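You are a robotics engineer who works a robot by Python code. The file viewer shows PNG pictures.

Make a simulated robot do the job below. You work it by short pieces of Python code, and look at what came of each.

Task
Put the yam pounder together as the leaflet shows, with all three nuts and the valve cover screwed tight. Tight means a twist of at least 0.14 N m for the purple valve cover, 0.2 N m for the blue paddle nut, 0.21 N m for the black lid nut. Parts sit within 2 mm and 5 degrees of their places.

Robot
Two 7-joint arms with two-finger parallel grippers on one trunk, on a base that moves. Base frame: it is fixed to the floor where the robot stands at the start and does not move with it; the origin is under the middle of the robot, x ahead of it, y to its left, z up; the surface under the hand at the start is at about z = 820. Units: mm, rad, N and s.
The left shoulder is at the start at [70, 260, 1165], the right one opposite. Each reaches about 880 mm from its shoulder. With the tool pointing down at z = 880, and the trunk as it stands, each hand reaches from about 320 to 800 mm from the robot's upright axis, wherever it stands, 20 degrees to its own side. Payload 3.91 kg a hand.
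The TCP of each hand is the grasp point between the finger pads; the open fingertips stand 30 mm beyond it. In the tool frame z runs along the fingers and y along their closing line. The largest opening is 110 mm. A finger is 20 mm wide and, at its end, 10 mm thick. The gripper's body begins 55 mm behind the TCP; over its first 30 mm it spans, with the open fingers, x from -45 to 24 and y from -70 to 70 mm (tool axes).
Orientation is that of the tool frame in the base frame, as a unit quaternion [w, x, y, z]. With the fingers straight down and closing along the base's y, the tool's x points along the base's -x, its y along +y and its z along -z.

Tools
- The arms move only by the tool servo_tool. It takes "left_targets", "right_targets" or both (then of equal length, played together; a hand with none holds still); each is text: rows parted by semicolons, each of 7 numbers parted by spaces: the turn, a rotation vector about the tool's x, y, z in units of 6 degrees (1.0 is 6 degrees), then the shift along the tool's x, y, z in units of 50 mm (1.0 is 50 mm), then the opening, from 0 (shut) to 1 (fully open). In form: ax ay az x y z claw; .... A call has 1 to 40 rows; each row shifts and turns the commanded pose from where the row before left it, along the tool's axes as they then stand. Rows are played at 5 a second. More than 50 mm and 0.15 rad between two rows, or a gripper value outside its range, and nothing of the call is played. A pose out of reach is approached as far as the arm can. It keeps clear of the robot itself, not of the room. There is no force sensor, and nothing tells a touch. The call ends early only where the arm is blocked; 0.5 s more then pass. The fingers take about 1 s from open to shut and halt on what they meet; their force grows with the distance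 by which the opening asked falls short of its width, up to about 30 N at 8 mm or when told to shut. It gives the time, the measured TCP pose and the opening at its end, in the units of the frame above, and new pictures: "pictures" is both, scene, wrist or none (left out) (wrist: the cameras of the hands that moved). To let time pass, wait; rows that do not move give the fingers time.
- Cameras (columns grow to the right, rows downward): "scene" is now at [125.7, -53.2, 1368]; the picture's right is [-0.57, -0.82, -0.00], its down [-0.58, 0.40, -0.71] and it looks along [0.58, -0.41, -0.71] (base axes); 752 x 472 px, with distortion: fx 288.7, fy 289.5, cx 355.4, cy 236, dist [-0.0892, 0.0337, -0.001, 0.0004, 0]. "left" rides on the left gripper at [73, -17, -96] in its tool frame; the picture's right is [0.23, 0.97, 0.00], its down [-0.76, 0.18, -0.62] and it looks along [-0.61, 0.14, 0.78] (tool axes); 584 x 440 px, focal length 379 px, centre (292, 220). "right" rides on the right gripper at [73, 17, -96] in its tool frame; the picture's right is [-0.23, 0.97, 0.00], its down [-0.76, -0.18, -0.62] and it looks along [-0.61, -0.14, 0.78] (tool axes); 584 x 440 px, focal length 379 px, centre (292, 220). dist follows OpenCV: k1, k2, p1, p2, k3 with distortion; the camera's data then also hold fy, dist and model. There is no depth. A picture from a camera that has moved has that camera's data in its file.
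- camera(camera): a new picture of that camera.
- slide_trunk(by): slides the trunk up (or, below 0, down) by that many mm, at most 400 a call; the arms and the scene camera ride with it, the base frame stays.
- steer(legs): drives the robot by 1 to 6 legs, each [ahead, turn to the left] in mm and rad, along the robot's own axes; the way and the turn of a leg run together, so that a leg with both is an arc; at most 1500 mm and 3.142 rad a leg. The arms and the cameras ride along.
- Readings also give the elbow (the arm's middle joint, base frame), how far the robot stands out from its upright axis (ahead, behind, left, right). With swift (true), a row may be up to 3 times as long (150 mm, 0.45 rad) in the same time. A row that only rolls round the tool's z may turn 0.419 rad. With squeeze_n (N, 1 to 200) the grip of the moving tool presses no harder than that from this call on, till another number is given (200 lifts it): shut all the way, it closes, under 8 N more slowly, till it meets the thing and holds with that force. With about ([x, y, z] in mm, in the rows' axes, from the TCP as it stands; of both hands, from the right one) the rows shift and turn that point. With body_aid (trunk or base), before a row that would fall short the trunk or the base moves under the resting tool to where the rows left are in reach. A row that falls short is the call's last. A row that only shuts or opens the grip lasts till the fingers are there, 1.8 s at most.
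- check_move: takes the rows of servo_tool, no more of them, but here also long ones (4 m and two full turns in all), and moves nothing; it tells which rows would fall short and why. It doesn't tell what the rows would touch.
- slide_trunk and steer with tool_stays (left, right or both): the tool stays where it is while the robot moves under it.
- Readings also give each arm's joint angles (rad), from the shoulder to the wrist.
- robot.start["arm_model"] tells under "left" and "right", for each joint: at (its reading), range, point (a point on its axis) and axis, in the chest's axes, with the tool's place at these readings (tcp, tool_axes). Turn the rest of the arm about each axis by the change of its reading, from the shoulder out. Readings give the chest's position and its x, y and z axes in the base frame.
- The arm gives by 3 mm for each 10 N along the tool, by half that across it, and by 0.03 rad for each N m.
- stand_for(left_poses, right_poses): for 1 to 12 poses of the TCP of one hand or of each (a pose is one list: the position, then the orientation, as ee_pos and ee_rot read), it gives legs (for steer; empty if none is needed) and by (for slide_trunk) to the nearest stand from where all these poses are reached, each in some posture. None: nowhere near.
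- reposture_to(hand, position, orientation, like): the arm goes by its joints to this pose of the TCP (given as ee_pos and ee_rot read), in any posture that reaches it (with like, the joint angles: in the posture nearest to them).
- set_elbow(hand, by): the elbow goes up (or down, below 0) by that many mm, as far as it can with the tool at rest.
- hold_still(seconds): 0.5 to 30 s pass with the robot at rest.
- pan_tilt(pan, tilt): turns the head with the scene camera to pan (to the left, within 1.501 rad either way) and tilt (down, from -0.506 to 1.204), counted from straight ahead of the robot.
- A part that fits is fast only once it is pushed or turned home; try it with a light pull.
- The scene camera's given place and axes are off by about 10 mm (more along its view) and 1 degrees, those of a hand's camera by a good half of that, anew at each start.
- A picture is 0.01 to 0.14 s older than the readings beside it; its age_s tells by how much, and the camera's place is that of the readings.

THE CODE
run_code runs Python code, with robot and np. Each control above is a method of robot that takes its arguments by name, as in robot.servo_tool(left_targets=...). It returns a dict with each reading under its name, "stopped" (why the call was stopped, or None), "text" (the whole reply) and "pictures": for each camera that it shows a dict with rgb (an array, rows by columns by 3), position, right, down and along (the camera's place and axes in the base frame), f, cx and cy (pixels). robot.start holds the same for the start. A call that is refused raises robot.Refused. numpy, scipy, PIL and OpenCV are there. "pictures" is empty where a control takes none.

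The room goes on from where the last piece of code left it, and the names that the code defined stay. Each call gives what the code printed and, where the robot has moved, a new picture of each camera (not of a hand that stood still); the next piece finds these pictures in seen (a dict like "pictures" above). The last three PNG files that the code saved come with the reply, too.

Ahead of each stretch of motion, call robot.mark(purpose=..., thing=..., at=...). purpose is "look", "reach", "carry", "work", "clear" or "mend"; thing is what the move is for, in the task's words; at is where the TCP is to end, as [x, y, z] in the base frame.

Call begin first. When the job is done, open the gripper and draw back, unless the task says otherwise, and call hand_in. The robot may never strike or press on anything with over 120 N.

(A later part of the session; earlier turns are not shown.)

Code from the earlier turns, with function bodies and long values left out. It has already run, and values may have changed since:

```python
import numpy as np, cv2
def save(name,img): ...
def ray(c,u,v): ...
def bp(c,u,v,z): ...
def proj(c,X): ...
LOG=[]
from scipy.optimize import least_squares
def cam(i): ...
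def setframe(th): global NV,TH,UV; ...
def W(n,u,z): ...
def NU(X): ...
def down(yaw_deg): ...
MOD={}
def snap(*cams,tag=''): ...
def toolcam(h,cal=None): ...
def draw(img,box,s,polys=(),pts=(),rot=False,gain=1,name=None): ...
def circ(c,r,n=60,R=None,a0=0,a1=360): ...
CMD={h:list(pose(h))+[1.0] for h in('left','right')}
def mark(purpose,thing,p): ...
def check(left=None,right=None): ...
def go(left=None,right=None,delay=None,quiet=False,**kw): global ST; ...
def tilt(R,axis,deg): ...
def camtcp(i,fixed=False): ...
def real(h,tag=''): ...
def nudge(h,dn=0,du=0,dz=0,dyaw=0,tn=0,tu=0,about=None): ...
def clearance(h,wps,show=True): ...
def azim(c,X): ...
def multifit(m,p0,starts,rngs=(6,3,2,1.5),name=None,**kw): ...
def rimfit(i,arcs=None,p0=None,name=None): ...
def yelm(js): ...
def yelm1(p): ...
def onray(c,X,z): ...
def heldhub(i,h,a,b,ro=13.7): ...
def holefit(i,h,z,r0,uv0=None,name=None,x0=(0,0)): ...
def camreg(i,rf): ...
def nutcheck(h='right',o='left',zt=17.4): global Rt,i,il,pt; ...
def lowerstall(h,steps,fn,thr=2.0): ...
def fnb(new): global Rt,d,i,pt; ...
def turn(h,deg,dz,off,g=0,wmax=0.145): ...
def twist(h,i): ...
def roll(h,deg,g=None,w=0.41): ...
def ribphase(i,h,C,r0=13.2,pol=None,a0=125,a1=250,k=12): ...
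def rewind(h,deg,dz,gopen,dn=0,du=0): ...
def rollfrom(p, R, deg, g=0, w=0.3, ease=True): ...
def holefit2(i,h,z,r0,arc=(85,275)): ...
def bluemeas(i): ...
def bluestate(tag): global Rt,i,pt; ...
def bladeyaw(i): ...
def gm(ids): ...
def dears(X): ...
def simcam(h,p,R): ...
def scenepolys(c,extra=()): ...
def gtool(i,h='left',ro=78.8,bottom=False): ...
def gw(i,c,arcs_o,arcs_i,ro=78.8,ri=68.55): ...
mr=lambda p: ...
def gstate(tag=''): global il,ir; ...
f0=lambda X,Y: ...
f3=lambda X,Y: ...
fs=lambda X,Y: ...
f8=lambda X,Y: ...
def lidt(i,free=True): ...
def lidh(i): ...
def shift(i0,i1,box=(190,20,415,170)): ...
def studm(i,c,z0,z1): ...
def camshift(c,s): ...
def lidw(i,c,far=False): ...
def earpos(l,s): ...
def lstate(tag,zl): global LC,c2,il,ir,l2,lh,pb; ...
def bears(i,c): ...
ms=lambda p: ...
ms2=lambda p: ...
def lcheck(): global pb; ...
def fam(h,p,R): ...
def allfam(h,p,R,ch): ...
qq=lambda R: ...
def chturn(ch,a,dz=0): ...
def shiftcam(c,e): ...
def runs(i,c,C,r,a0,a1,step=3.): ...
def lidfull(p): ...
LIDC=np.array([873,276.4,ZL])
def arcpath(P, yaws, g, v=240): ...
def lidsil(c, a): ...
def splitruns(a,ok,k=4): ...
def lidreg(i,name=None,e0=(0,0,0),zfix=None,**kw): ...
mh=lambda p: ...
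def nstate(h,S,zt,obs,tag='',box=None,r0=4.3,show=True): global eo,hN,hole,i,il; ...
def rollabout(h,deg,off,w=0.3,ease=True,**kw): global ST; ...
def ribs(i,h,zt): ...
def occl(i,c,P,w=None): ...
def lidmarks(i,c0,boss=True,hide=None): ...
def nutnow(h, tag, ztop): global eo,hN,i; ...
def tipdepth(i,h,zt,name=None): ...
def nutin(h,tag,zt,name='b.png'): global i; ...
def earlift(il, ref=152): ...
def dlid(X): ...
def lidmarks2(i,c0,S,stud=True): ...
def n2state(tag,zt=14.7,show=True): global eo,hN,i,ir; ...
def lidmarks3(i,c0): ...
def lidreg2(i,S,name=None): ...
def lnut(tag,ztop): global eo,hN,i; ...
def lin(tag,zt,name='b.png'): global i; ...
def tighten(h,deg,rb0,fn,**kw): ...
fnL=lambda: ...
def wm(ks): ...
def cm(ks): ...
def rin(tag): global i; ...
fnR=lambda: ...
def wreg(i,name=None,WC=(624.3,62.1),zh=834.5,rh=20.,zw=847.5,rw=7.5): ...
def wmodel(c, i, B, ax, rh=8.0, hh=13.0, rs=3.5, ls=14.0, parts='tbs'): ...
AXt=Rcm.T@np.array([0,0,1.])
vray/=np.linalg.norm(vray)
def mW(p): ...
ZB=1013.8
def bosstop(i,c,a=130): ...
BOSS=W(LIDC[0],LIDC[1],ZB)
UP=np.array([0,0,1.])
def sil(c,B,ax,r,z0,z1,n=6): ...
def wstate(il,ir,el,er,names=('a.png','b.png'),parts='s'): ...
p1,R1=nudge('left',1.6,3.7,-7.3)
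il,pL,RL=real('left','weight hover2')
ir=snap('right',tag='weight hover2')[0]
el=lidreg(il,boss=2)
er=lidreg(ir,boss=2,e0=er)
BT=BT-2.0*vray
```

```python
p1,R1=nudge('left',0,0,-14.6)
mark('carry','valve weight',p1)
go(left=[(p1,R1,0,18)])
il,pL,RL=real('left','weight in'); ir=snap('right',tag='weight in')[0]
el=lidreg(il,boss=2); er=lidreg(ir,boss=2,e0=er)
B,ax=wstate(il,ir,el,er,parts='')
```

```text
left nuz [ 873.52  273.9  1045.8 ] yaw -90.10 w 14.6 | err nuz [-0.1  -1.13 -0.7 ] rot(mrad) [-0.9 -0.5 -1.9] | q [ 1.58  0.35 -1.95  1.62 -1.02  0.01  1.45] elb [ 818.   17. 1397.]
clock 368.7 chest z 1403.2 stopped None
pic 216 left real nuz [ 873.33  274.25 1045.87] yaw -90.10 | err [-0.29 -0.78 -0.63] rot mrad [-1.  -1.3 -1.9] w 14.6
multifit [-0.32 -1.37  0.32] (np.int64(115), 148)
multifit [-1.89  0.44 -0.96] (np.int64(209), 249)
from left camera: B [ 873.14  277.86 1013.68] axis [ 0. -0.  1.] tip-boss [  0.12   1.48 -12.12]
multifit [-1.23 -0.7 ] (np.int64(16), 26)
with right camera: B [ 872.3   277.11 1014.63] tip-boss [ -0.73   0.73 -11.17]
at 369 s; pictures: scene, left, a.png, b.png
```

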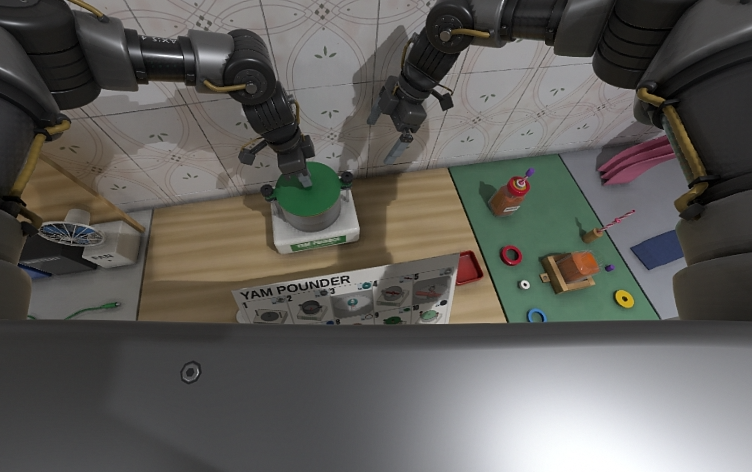

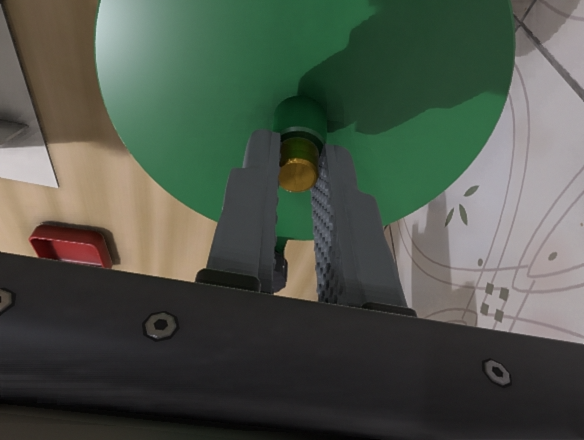

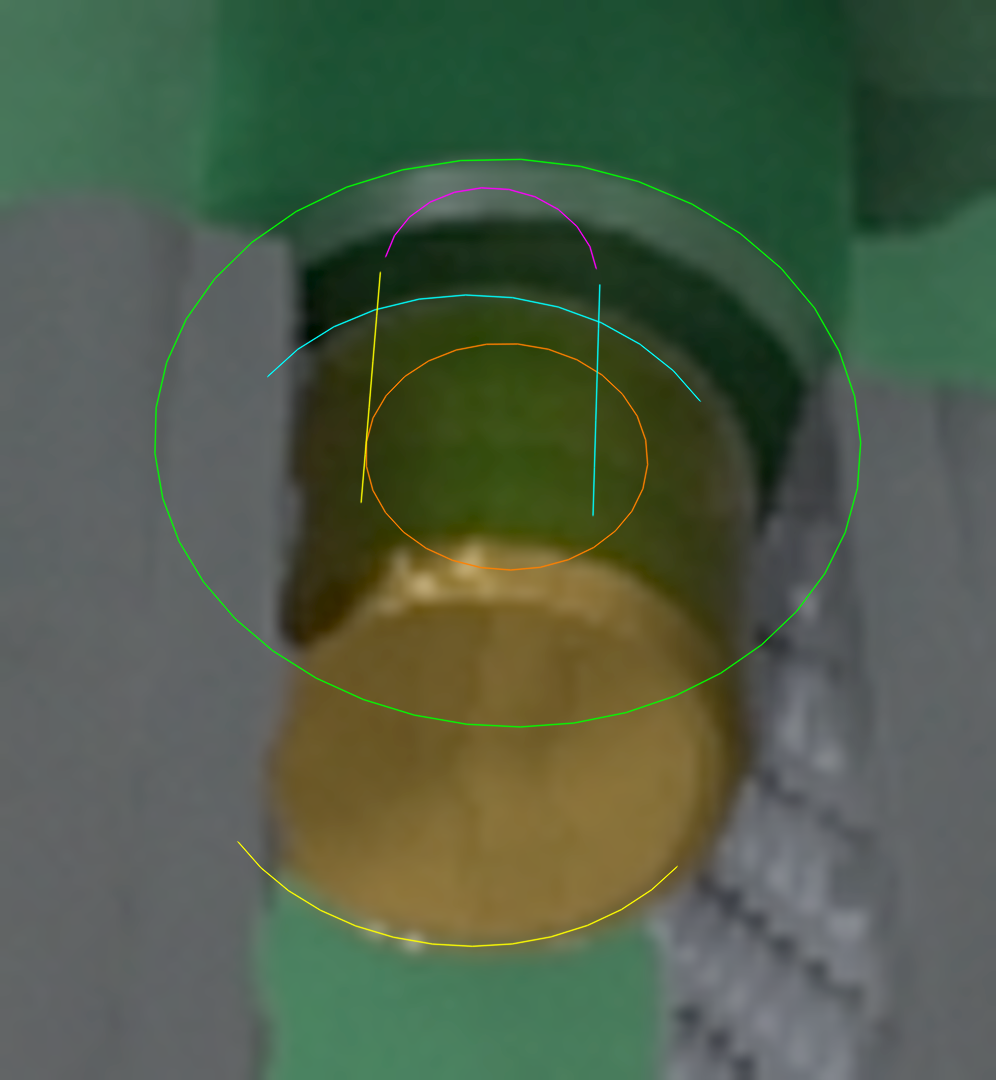

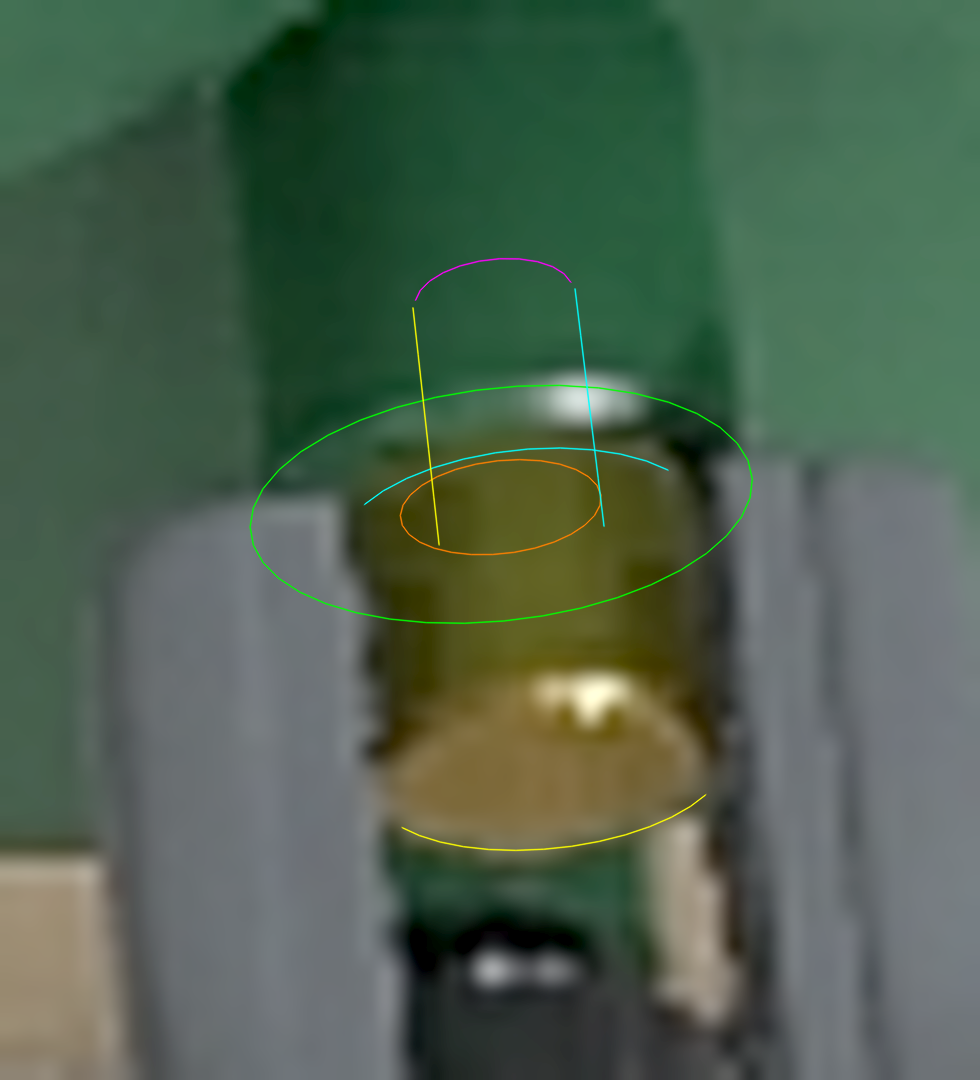

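```python
p1,R1=nudge('left',0,-0.4,-2.5)
mark('work','valve weight',p1)
go(left=[(p1,R1,0,12)])
il,pL,RL=real('left','weight pressed'); ir=snap('right',tag='weight pressed')[0]
el=lidreg(il,boss=2); er=lidreg(ir,boss=2,e0=er)
B,ax=wstate(il,ir,el,er,parts='')
```

```text
left nuz [ 873.3   273.88 1045.8 ] yaw -90.11 w 14.6 | err nuz [-0.32 -0.75  1.8 ] rot(mrad) [-2.   1.1 -1.7] | q [ 1.58  0.35 -1.95  1.62 -1.02  0.01  1.45] elb [ 818.   17. 1397.]
clock 369.2 chest z 1403.3 stopped None
pic 218 left real nuz [ 873.04  273.89 1045.24] yaw -90.09 | err [-0.58 -0.74  1.23] rot mrad [ 0.   1.6 -1.2] w 14.6
multifit [-0.32 -0.78  1.06] (np.int64(117), 143)
multifit [ 1.08  1.21 -1.96] (np.int64(208), 249)
from left camera: B [ 872.95  277.94 1013.62] axis [-0. -0.  1.] tip-boss [ -0.04   1.55 -12.18]
multifit [-1.21 -0.78] (np.int64(16), 26)
with right camera: B [ 872.02  277.21 1014.57] tip-boss [ -0.97   0.81 -11.23]
at 369 s; pictures: scene, a.png, b.png
```

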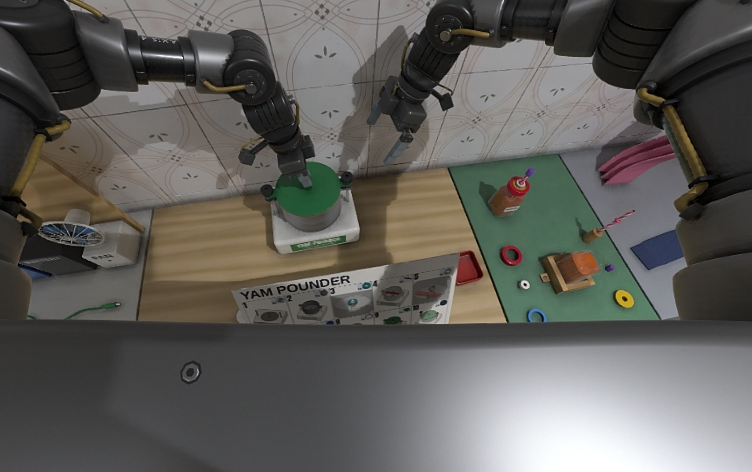

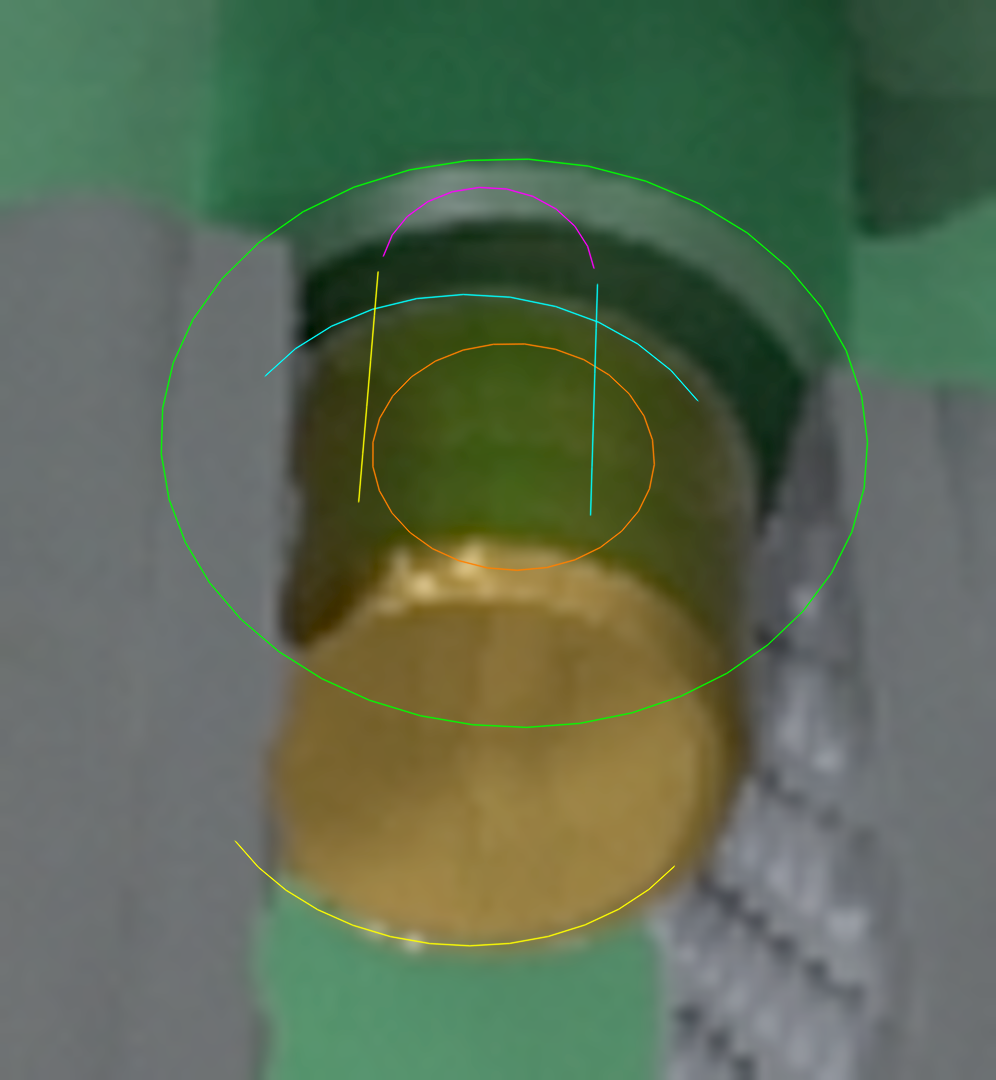

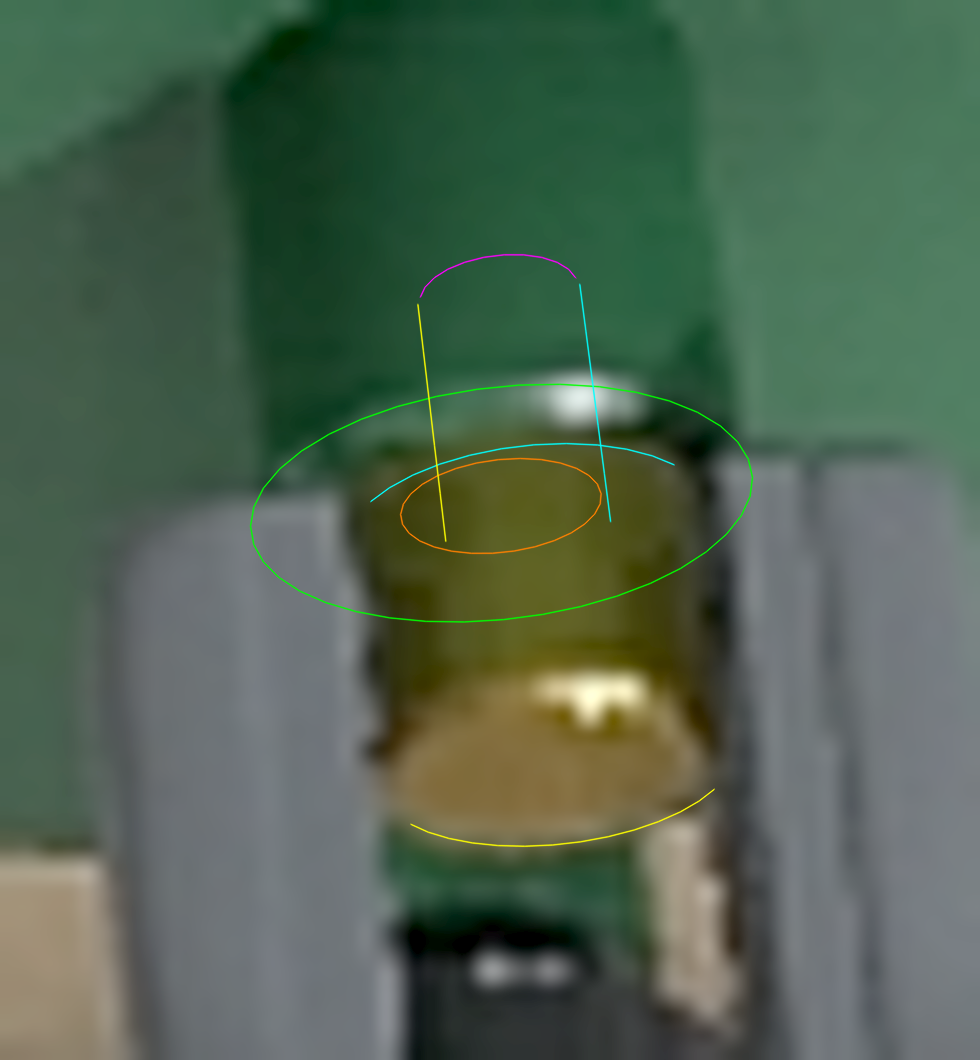

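```python
p,R,g=CMD['left']
CC=np.array([510,38.])
for yw in(-90,-105,-120):
    Rc_=down(yw)
    wl=[(p+W(0,0,2),R,0),(None,None,0.3),(p+W(0,-4,30),R,0.32,150),(W(858,190,1090),R,0.38,240),(W(800,95,1075),tilt(down(-90+(yw+90)*.3),NV,-7),0.45,240),(W(700,42,1030),tilt(down(-90+(yw+90)*.6),NV,-4),0.5,240),(W(590,28,970),down(-90+(yw+90)*.9),0.5,240),(W(*CC,912),Rc_,0.5,200),(W(*CC,858.5),Rc_,0.48,100)]
    o=clearance('left',wl); print(yw,check(left=wl))
print(MOD['left']['rng'])
# cover as seen in the earlier pictures
for k in(207,200):
    c=shiftcam(cam(k),wreg(k))
    P=[circ(W(*CC,849.8),15.5,40),circ(W(*CC,818.3),15.5,40)]
    draw(LOG[k]['rgb'],(0,0,140,100),8,[proj(c,x) for x in P],gain=1.4,name='a.png')
```

```text
left 20 rows; clear: leaflet 41 arm 42 wall 65 studs 54 base 114 bowl 56 table 10 | joints 0.02 j7 1.25 ok 0 end q [ 0.89  0.75 -2.37  2.23 -0.54 -1.1   1.25]
-90 every row is in reach
left 20 rows; clear: leaflet 24 arm 42 wall 65 studs 54 base 114 bowl 56 table 10 | joints 0.02 j7 1.51 ok 0 end q [ 0.89  0.75 -2.37  2.23 -0.54 -1.1   0.98]
-105 every row is in reach
left 20 rows; clear: leaflet 11 arm 42 wall 65 studs 54 base 114 bowl 56 table 10 | joints 0.02 j7 1.52 ok 0 end q [ 0.89  0.75 -2.37  2.23 -0.55 -1.1   0.72]
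-120 every row is in reach
[[-1.15  2.97]
 [-0.4   2.57]
 [-2.57  2.57]
 [ 0.03  2.51]
 [-1.47  1.47]
 [-2.01  2.01]
 [-3.    3.  ]]
multifit [ 0.69 -1.5   1.44] (np.int64(65), 78)
multifit [-0.04 -2.52  2.07] (np.int64(66), 78)
at 369 s; pictures: scene, a.png
```

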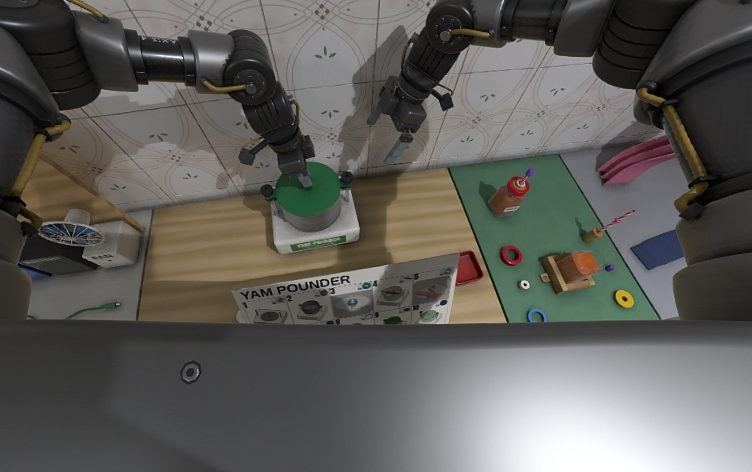

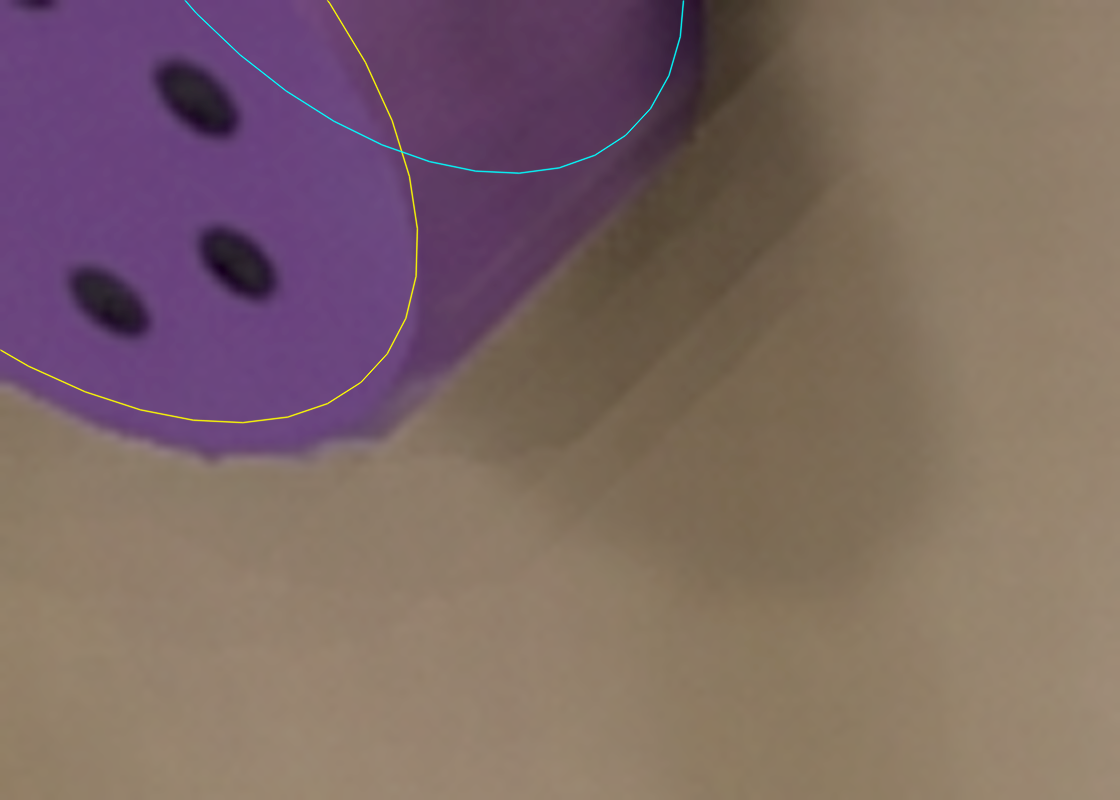

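```python
CC=np.array([510,40.])
for yw in(-80,-90):
    Rc_=down(yw); f=lambda t:-90+(yw+90)*t
    wl=[(p+W(0,0,2),R,0),(None,None,0.3),(p+W(0,-4,30),R,0.32,150),(W(858,190,1085),R,0.38,240),(W(800,90,1055),tilt(down(f(.3)),NV,-7),0.45,240),(W(700,35,980),tilt(down(f(.6)),NV,-4),0.5,240),(W(590,28,922),down(f(.9)),0.5,240),(W(*CC,897),Rc_,0.5,200),(W(*CC,858.5),Rc_,0.48,100)]
    o=clearance('left',wl); print(yw,check(left=wl)); print(o[1::2,[0,1,7,9]].round(2).T)
```

```text
left 19 rows; clear: leaflet 37 arm 41 wall 65 studs 44 base 114 bowl 56 table 10 | joints 0.14 j7 1.19 ok 1 end q [ 0.8   0.8  -2.21  2.23 -0.66 -1.11  1.41]
-80 every row is in reach
[[194.74 194.74 197.68 191.08 184.73 163.32 143.89 125.36  91.36  64.37  51.44  42.94  40.69  42.48  41.89  41.36  40.97  39.18  37.43]
 [233.39 233.39 243.55 238.74 234.18 212.56 191.74 175.14 140.58 111.05  89.84  64.9   51.08  48.04  45.81  47.59  40.72  48.2   43.98]
 [  0.44   0.44   0.41   0.4    0.4    0.4    0.4    0.39   0.34   0.28   0.25   0.2    0.17   0.16   0.15   0.14   0.14   0.21   0.28]
 [  1.     1.     1.     1.     1.     1.     1.     1.     1.     1.     1.     1.     1.     1.     1.     1.     1.     1.     1.  ]]
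left 19 rows; clear: leaflet 39 arm 41 wall 65 studs 44 base 114 bowl 56 table 10 | joints 0.14 j7 1.36 ok 1 end q [ 0.8   0.8  -2.21  2.23 -0.66 -1.11  1.24]
-90 every row is in reach
[[194.74 194.74 197.68 191.08 184.73 163.74 143.8  123.78  88.68  63.52  55.69  50.81  49.96  50.12  46.74  43.    39.01  39.    39.  ]
 [233.39 233.39 243.55 238.74 234.18 212.59 191.78 175.14 140.61 111.08  89.84  64.92  51.09  48.04  45.81  47.59  40.75  48.2   43.97]
 [  0.44   0.44   0.41   0.4    0.4    0.4    0.4    0.4    0.34   0.28   0.25   0.2    0.17   0.16   0.15   0.14   0.14   0.21   0.28]
 [  1.     1.     1.     1.     1.     1.     1.     1.     1.     1.     1.     1.     1.     1.     1.     1.     1.     1.     1.  ]]
at 369 s; pictures: scene
```

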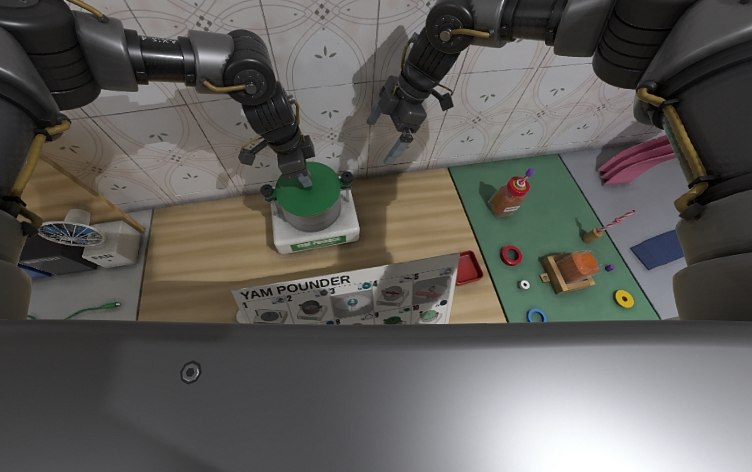

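```python
mark('clear','valve weight',p+W(0,-4,30))
go(left=wl[:3],squeeze_n=200,quiet=True)
iw1,pL,RL=real('left','weight released'); ir=snap('right',tag='weight released')[0]
save('a.png',np.hstack([draw(LOG[iw1]['rgb'],(250,40,350,150),7,gain=1.4),draw(LOG[ir]['rgb'],(315,190,375,256),11,gain=1.4)[:770] if False else cv2.resize(draw(LOG[ir]['rgb'],(315,190,375,256),11,gain=1.4),(700,770))]))
mark('reach','purple valve cover',W(*CC,858.5))
go(left=wl[3:-1])
ic,pL,RL=real('left','above cover')
m=cm([ic]); pcv=multifit(m,[510,40,849.8,15.7,0,0],[np.array([a,b,0,0,0,0.]) for a,b in((0,0),(2,0),(-2,0),(0,2),(0,-2))],rngs=(6,3,2,1.5),thr=2,prior=[6,6,2,1,1e-3,1e-3],name='b.png')
```

```text
pic 220 left real nuz [ 873.31  270.26 1071.84] yaw -90.23 | err [-0.31 -0.37 -2.16] rot mrad [-2.6  6.7 -2.8] w 35.0
left nuz [507.58  36.21 896.7 ] yaw -89.95 w 54.9 | err nuz [-2.42 -3.79 -0.3 ] rot(mrad) [-2.3  3.3  0.8] | q [ 0.85  0.78 -2.2   2.35 -0.92 -1.14  1.51] elb [ 685. -159. 1204.]
clock 374.3 chest z 1407.5 stopped None
pic 222 left real nuz [507.96  36.23 894.78] yaw -89.99 | err [-2.04 -3.77 -2.22] rot mrad [-2.3  2.2  0.1] w 54.9
multifit [509.66  40.38 847.24  16.11   0.    -0.  ] (np.int64(51), 72)
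at 374 s; pictures: scene, left, a.png, b.png
```

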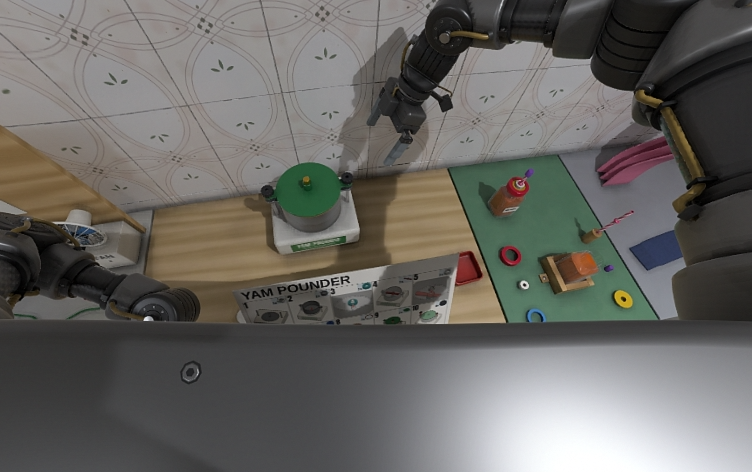

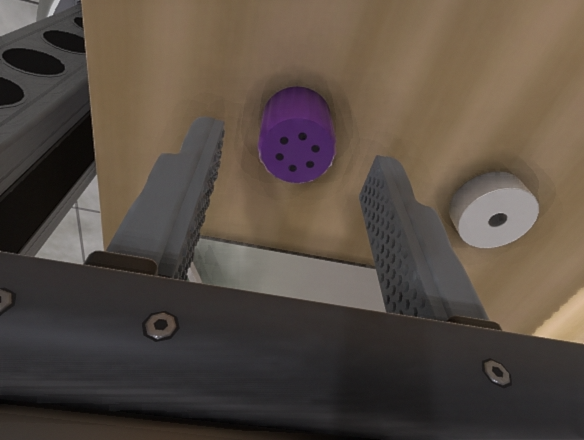

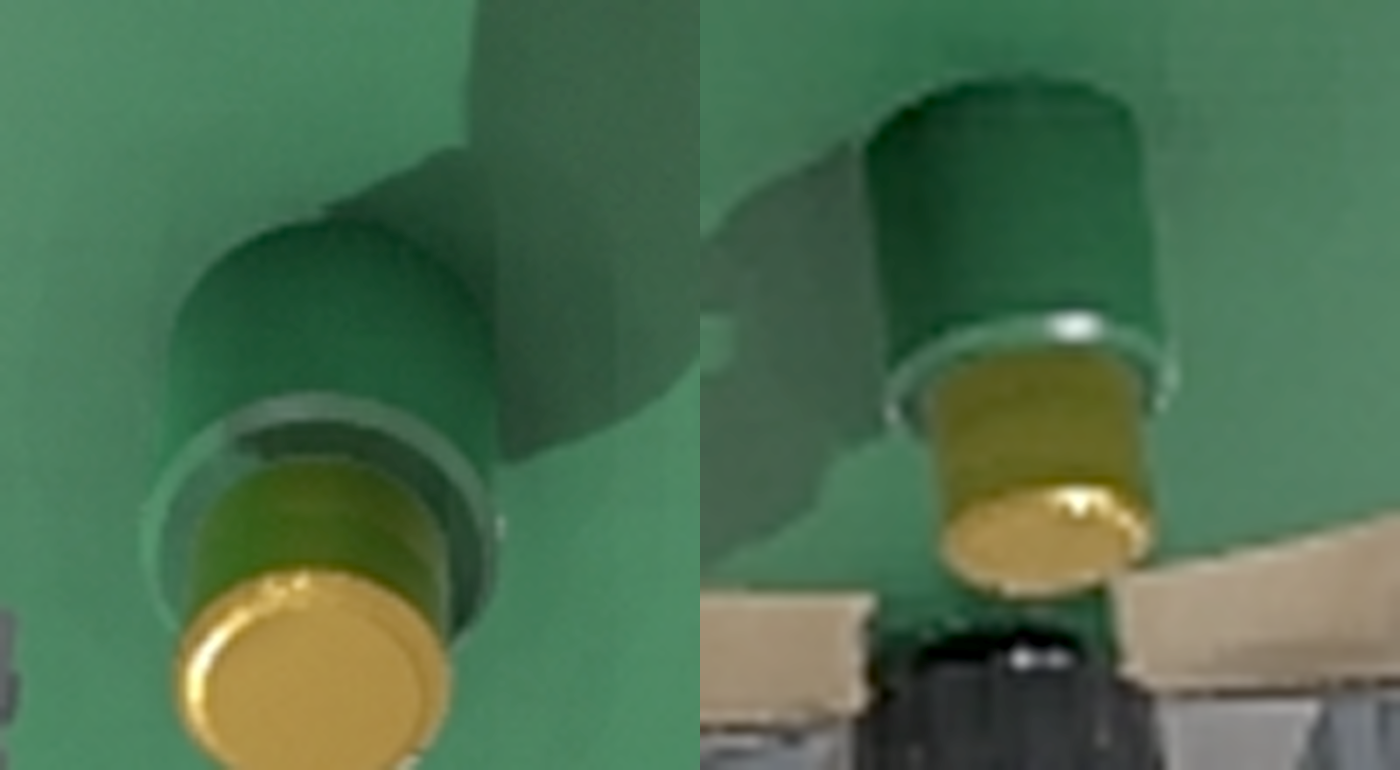

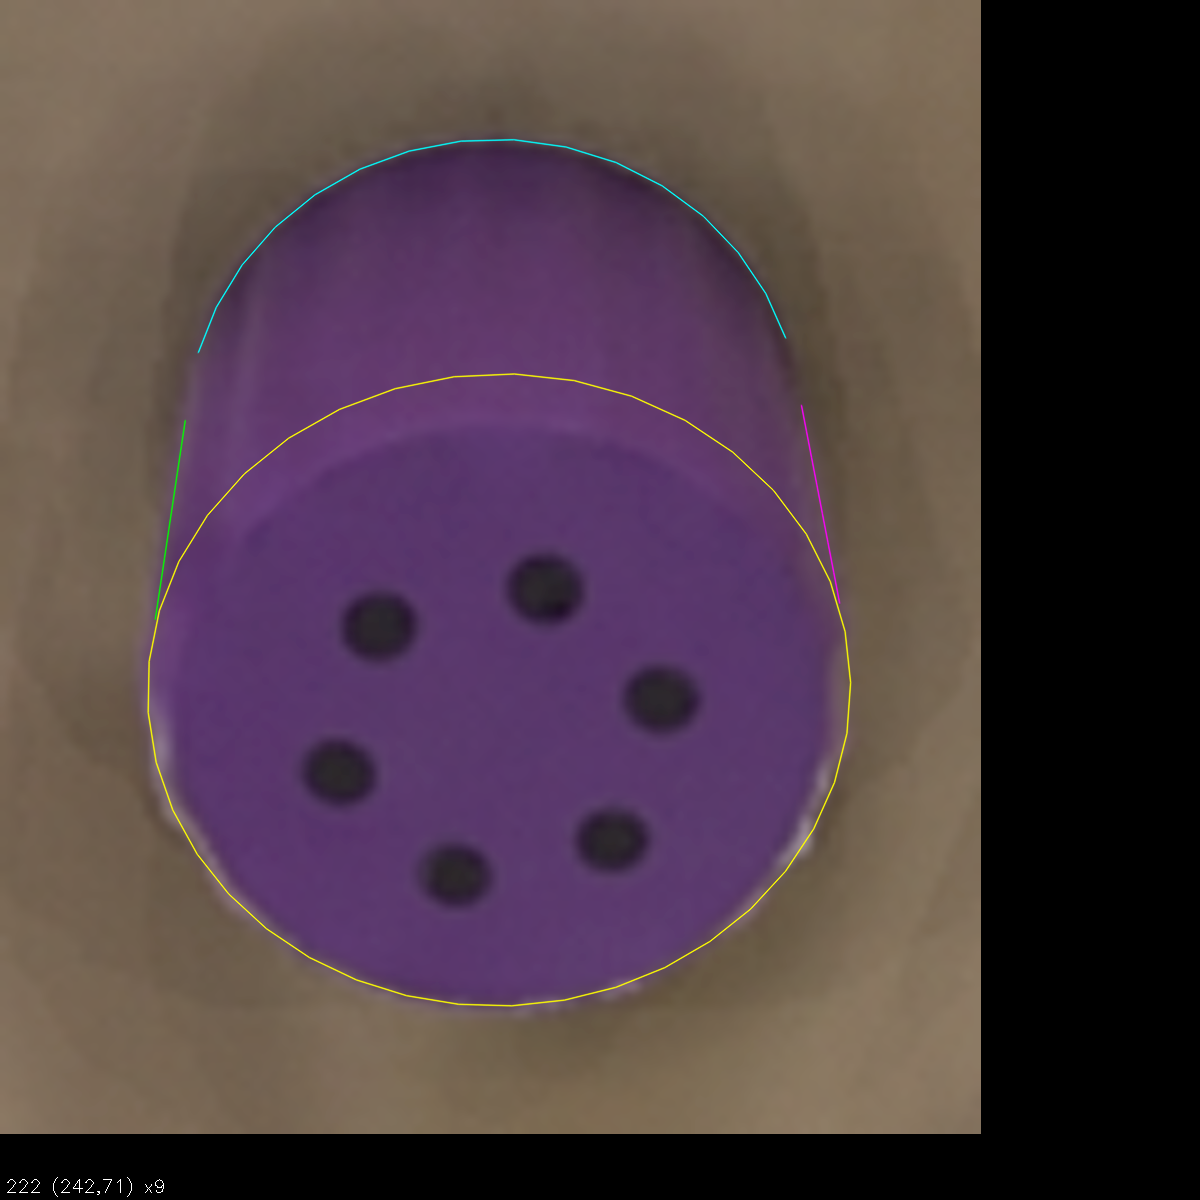

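```python
from scipy import ndimage as ndi
def holes6(i,box,show=None):
    im=LOG[i]['rgb'].astype(float); x0,y0,x1,y1=box; s=im[y0:y1,x0:x1]
    v=cv2.GaussianBlur(s[...,2]+.5*s[...,0],(0,0),.7)
    bg=ndi.grey_closing(v,size=(17,17)); d=(bg-v)/(bg+5)
    pur=ndi.binary_fill_holes(ndi.binary_closing((s[...,2]>s[...,1]*1.35)&(s[...,0]>s[...,1]*1.1),iterations=2))
    lab,n=ndi.label((d>.3)&pur); out=[]
    for k in range(1,n+1):
        mk=lab==k
        if 8<mk.sum()<170:
            w=ndi.binary_dilation(mk,iterations=1)*np.clip(d-.12,0,.4); cy,cx=ndi.center_of_mass(w); yy,xx=np.nonzero(mk)
            out.append((cx+x0,cy+y0,mk.sum(),np.ptp(xx)+1,np.ptp(yy)+1))
    return np.array(out)
H6=holes6(ic,(245,75,350,195)); print(H6)
c0=cam(ic)
def mh(e):
    c=shiftcam(c0,e); az=azim(c,W(624.3,62.1,830))
    return [(ic,c,circ(W(624.3,62.1,834.5),20,40),None),(ic,c,circ(W(624.3,62.1,818.3),20,16,a0=az-55,a1=az+55),None),(ic,c,circ(W(624.3,62.1,834.5),4.6,20),None)]
eh=multifit(mh,[0,0,0],[np.array([a,b,0.]) for a,b in((0,0),(1.5,0),(-1.5,0),(0,2),(0,-2))],rngs=(5,3,2,1.5),thr=2,prior=[4,4,3],name='a.png')
def cmodel(c,i,T,ax,r=16.1,hh=30.,sides=True):
    ax=np.array(ax)/np.linalg.norm(ax); v=np.array(c['position'])-T; a=v-ax*(v@ax); a/=np.linalg.norm(a); b=np.cross(ax,a)
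    C=lambda z,r,a0,a1,n:T+ax*z+r*(np.cos(np.radians(np.linspace(a0,a1,n)))[:,None]*a+np.sin(np.radians(np.linspace(a0,a1,n)))[:,None]*b)
    out=[(i,c,C(-hh,r,-50,50,14),None),(i,c,C(-.5,r-.4,125,235,14),None)]
    if sides: out+=[(i,c,C(-hh,r,50,75,5),None),(i,c,C(-hh,r,-75,-50,5),None),(i,c,C(-1,r,85,120,6),None),(i,c,C(-1,r,240,275,6),None)]
    return out
for dz in(0,1.5):
    c=shiftcam(c0,[0,0,dz])
    for zt in(848.3,849.3):
        P=np.array([NU(bp(c,h[:2],zt)) for h in H6]); cc=P.mean(0); print(dz,zt,'ring centre',cc,'r',np.linalg.norm(P-cc,axis=1).round(2))
    mc=lambda p:cmodel(c,ic,W(p[0],p[1],818.3+p[2]),UP,r=p[3],hh=p[2])
    q=multifit(mc,[509.7,40.4,30,16.1],[np.zeros(4)],rngs=(3,2,1.5),thr=2,name='b.png')
```

```text
[[311.34  90.92  18.    10.     5.  ]
 [322.12  99.01  18.     7.     9.  ]
 [302.09 136.01  50.     9.     7.  ]
 [283.66 140.15  50.     8.     7.  ]
 [314.99 148.26  47.     9.     7.  ]
 [279.17 156.4   45.     8.     7.  ]
 [309.55 163.91  44.     8.     7.  ]
 [292.14 167.76  42.     7.     7.  ]]
multifit [ 0.41 -1.43  2.28] (np.int64(55), 76)
Traceback (most recent call last):
  File "code196", line 29, in <module>
    P=np.array([NU(bp(c,h[:2],zt)) for h in H6]); cc=P.mean(0); print(dz,zt,'ring centre',cc,'r',np.linalg.norm(P-cc,axis=1).round(2))
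                   ~~^^^^^^^^^^^^
TypeError: bp() missing 1 required positional argument: 'z'
at 374 s; pictures: a.png
```

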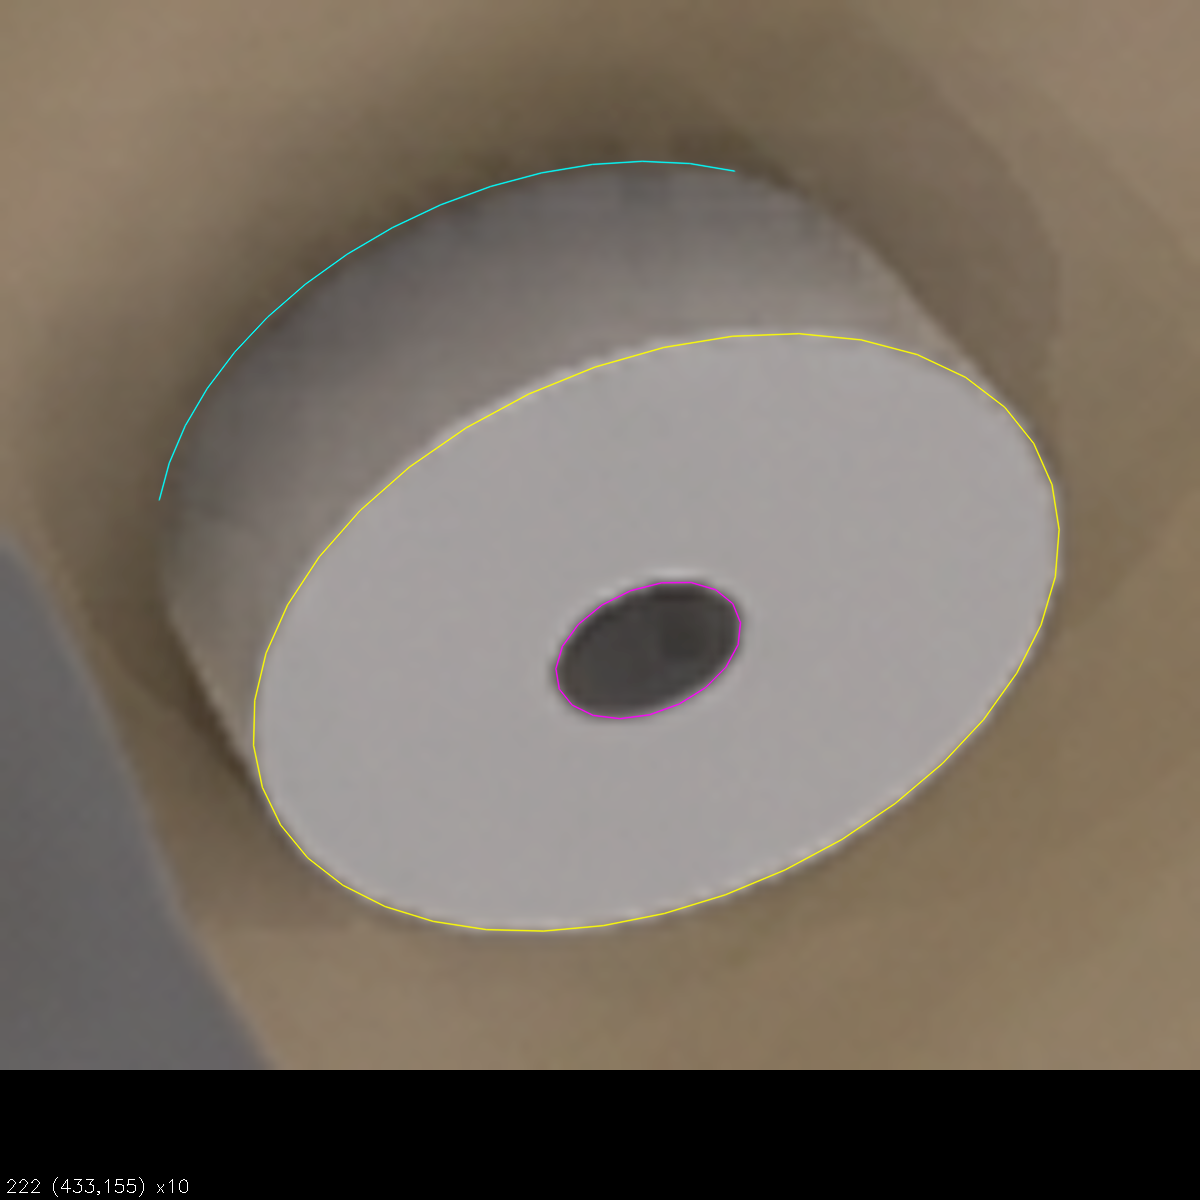

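```python
H6=H6[H6[:,2]>30]
for dz in(0,1.5):
    c=shiftcam(c0,[0,0,dz])
    mc=lambda p:cmodel(c,ic,W(p[0],p[1],818.3+p[2]),UP,r=p[3],hh=p[2])
    q=multifit(mc,[509.7,40.4,30,16.1],[np.zeros(4)],rngs=(3,2,1.5),thr=2,name='b.png')
    for zt in(818.3+q[2],):
        P=np.array([NU(bp(c,h[0],h[1],zt)) for h in H6]); cc=P.mean(0); print(dz,zt,'ring centre',cc,'r',np.linalg.norm(P-cc,axis=1).round(2))
```

```text
multifit [509.64  40.57  29.37  16.28] (np.int64(40), 50)
0 847.6744894751175 ring centre [509.92  41.46 847.67] r [7.62 7.74 7.64 7.64 7.69 7.63]
multifit [509.83  41.25  29.51  16.45] (np.int64(40), 50)
1.5 847.8082079847103 ring centre [510.11  42.18 847.81] r [7.7  7.82 7.71 7.71 7.76 7.71]
at 374 s; pictures: b.png
```

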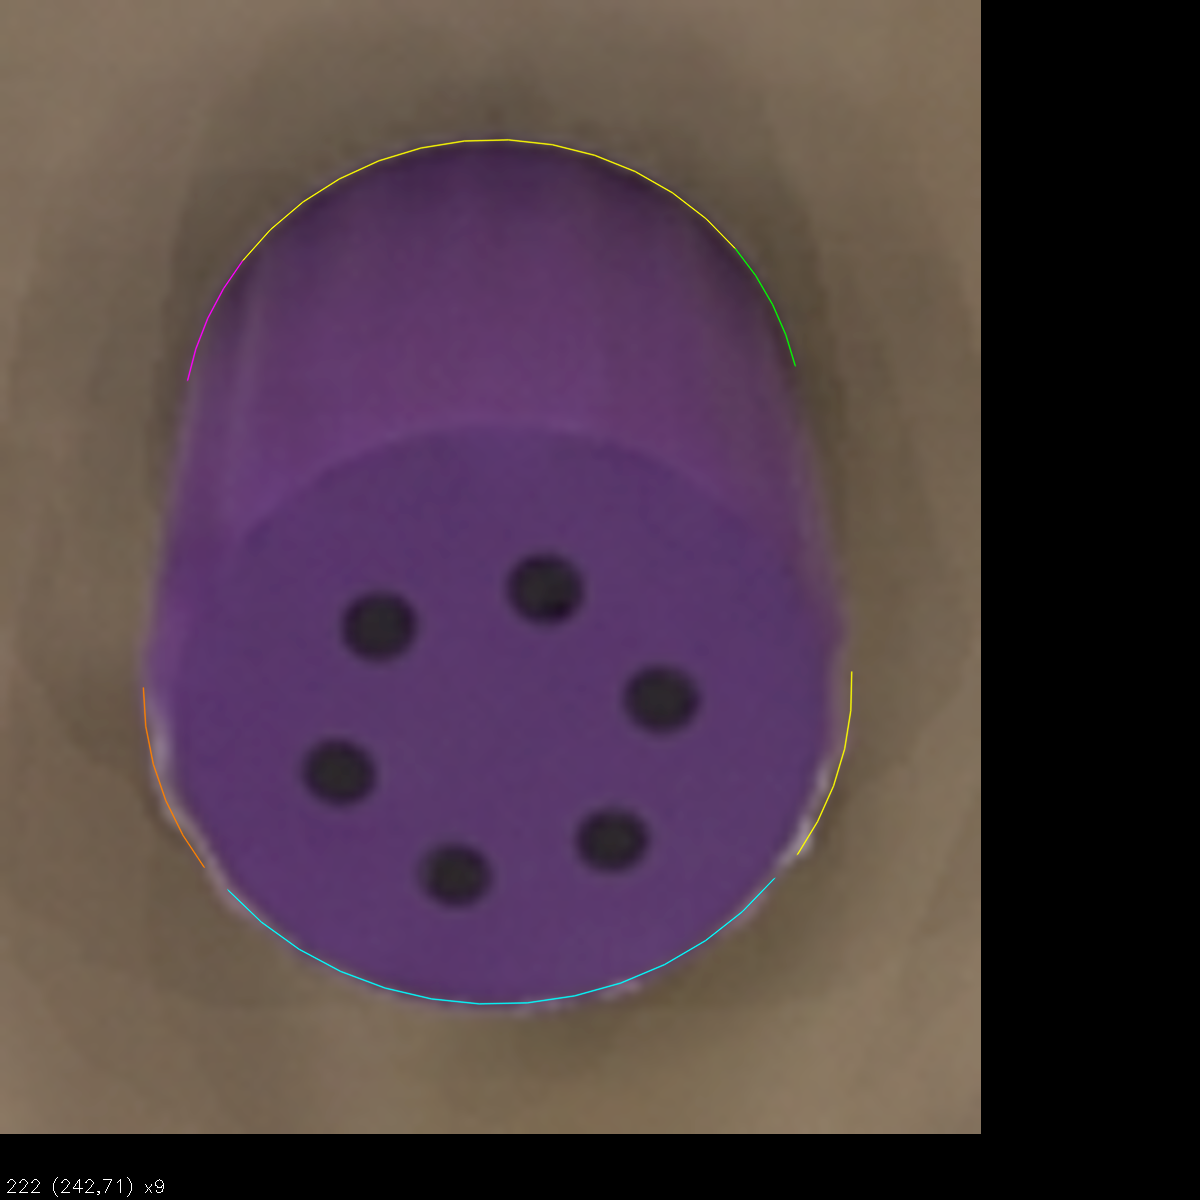

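```python
p1,R1=nudge('left',1.5,3.6,-37,tn=1.5,tu=-2)
mark('reach','purple valve cover',p1)
go(left=[(p1+W(0,0,20),R1,0.48,100),(p1,R1,0.42,70)])
ic2,pL,RL=real('left','at cover')
def ring(i,c,rr=7.52,box=(245,90,350,260),z0=None,ax=None):
    H=holes6(i,box); H=H[(H[:,2]>30)&(H[:,3]<14)&(H[:,4]<14)]
    # tool frame fit: centre and phase of the ring of holes
    ax=np.array([0,0,-1.]) if ax is None else ax
    def res(p):
        a=np.radians(p[3]+60*np.arange(6)); P=np.array(p[:3])+rr*np.c_[np.cos(a),np.sin(a),0*a]
        uv=proj(c,P); d=H[:,None,:2]-uv[None]; j=np.linalg.norm(d,axis=2).argmin(1); return d[np.arange(len(H)),j].ravel()
    o,d=ray(c,*H[:,:2].mean(0)); best=None
    for ph in(0,20,40):
        P0=o+d*((8 if z0 is None else z0)-o[2])/d[2]
        s=least_squares(res,[*P0,ph],loss='soft_l1',f_scale=.3)
        if best is None or s.cost<best.cost: best=s
    x=best.x.copy(); x[3]%=60; print(' ring in tool',x[:3],'phase %.1f'%x[3],'n',len(H),'rms %.2f'%np.sqrt((best.fun**2).mean())); return x
x0=ring(ic,toolcam('left'),box=(245,75,350,195),z0=45); pc,Rcm=camtcp(ic); print(NU(pc+Rcm@x0[:3]))
x=ring(ic2,toolcam('left')); pc,Rcm=camtcp(ic2); print(NU(pc+Rcm@x[:3]))
```

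```text
left nuz [510.55  41.73 859.2 ] yaw -89.79 w 46.1 | err nuz [-0.95 -1.87 -0.8 ] rot(mrad) [0.1 3.2 3.6] | q [ 0.73  0.83 -2.12  2.22 -0.7  -1.1   1.2 ] elb [ 656. -175. 1196.]
clock 375.4 chest z 1407.5 stopped None
pic 223 left real nuz [511.26  41.98 857.81] yaw -89.85 | err [-0.24 -1.62 -2.19] rot mrad [-0.6  2.9  2.6] w 46.1
 ring in tool [-3.83  1.44 44.18] phase 2.0 n 6 rms 0.08
[509.58  40.17 850.13]
 ring in tool [ 1.04 -1.29  7.29] phase 1.9 n 6 rms 0.09
[510.15  41.   850.17]
at 375 s; pictures: scene, left
```

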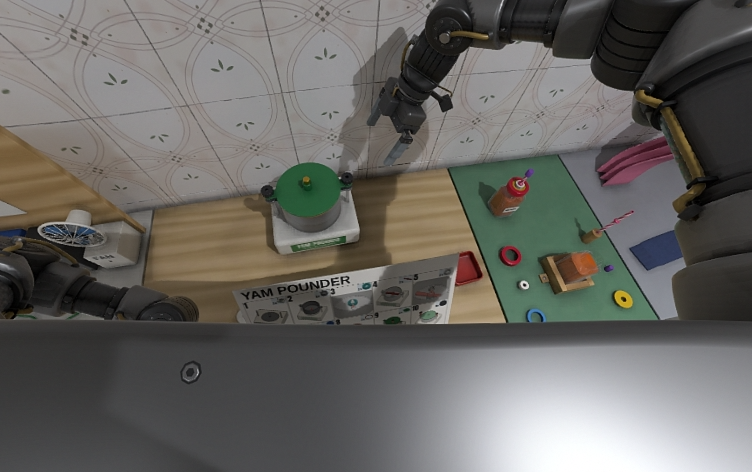

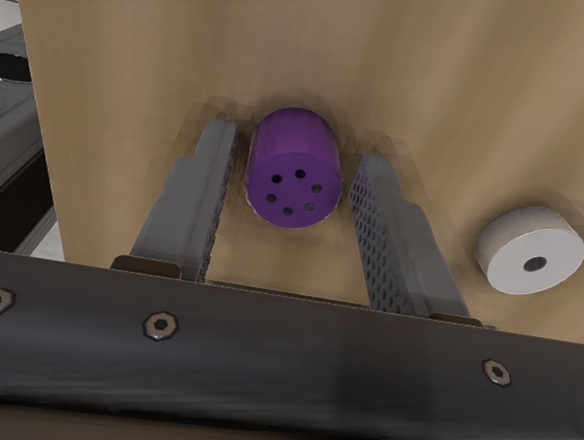

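```python
p1,R1=nudge('left',-0.8,-0.8,0)
mark('reach','purple valve cover',p1)
go(left=[(p1,R1,0.36),(None,None,0)],squeeze_n=20)
ic3,pL,RL=real('left','cover gripped'); xg=ring(ic3,toolcam('left'))
```

```text
left nuz [511.44  40.98 858.3 ] yaw -89.95 w 32.6 | err nuz [ 0.74 -1.82 -1.7 ] rot(mrad) [-1.5  2.   0.8] | q [ 0.73  0.83 -2.11  2.22 -0.7  -1.1   1.2 ] elb [ 656. -175. 1196.]
clock 376.3 chest z 1407.5 stopped None
pic 224 left real nuz [510.79  42.21 858.81] yaw -90.05 | err [ 0.09 -0.59 -1.19] rot mrad [-2.9  2.1 -0.8] w 32.6
 ring in tool [ 0.74 -0.04  7.96] phase 2.2 n 6 rms 0.09
at 376 s; pictures: scene, left
```

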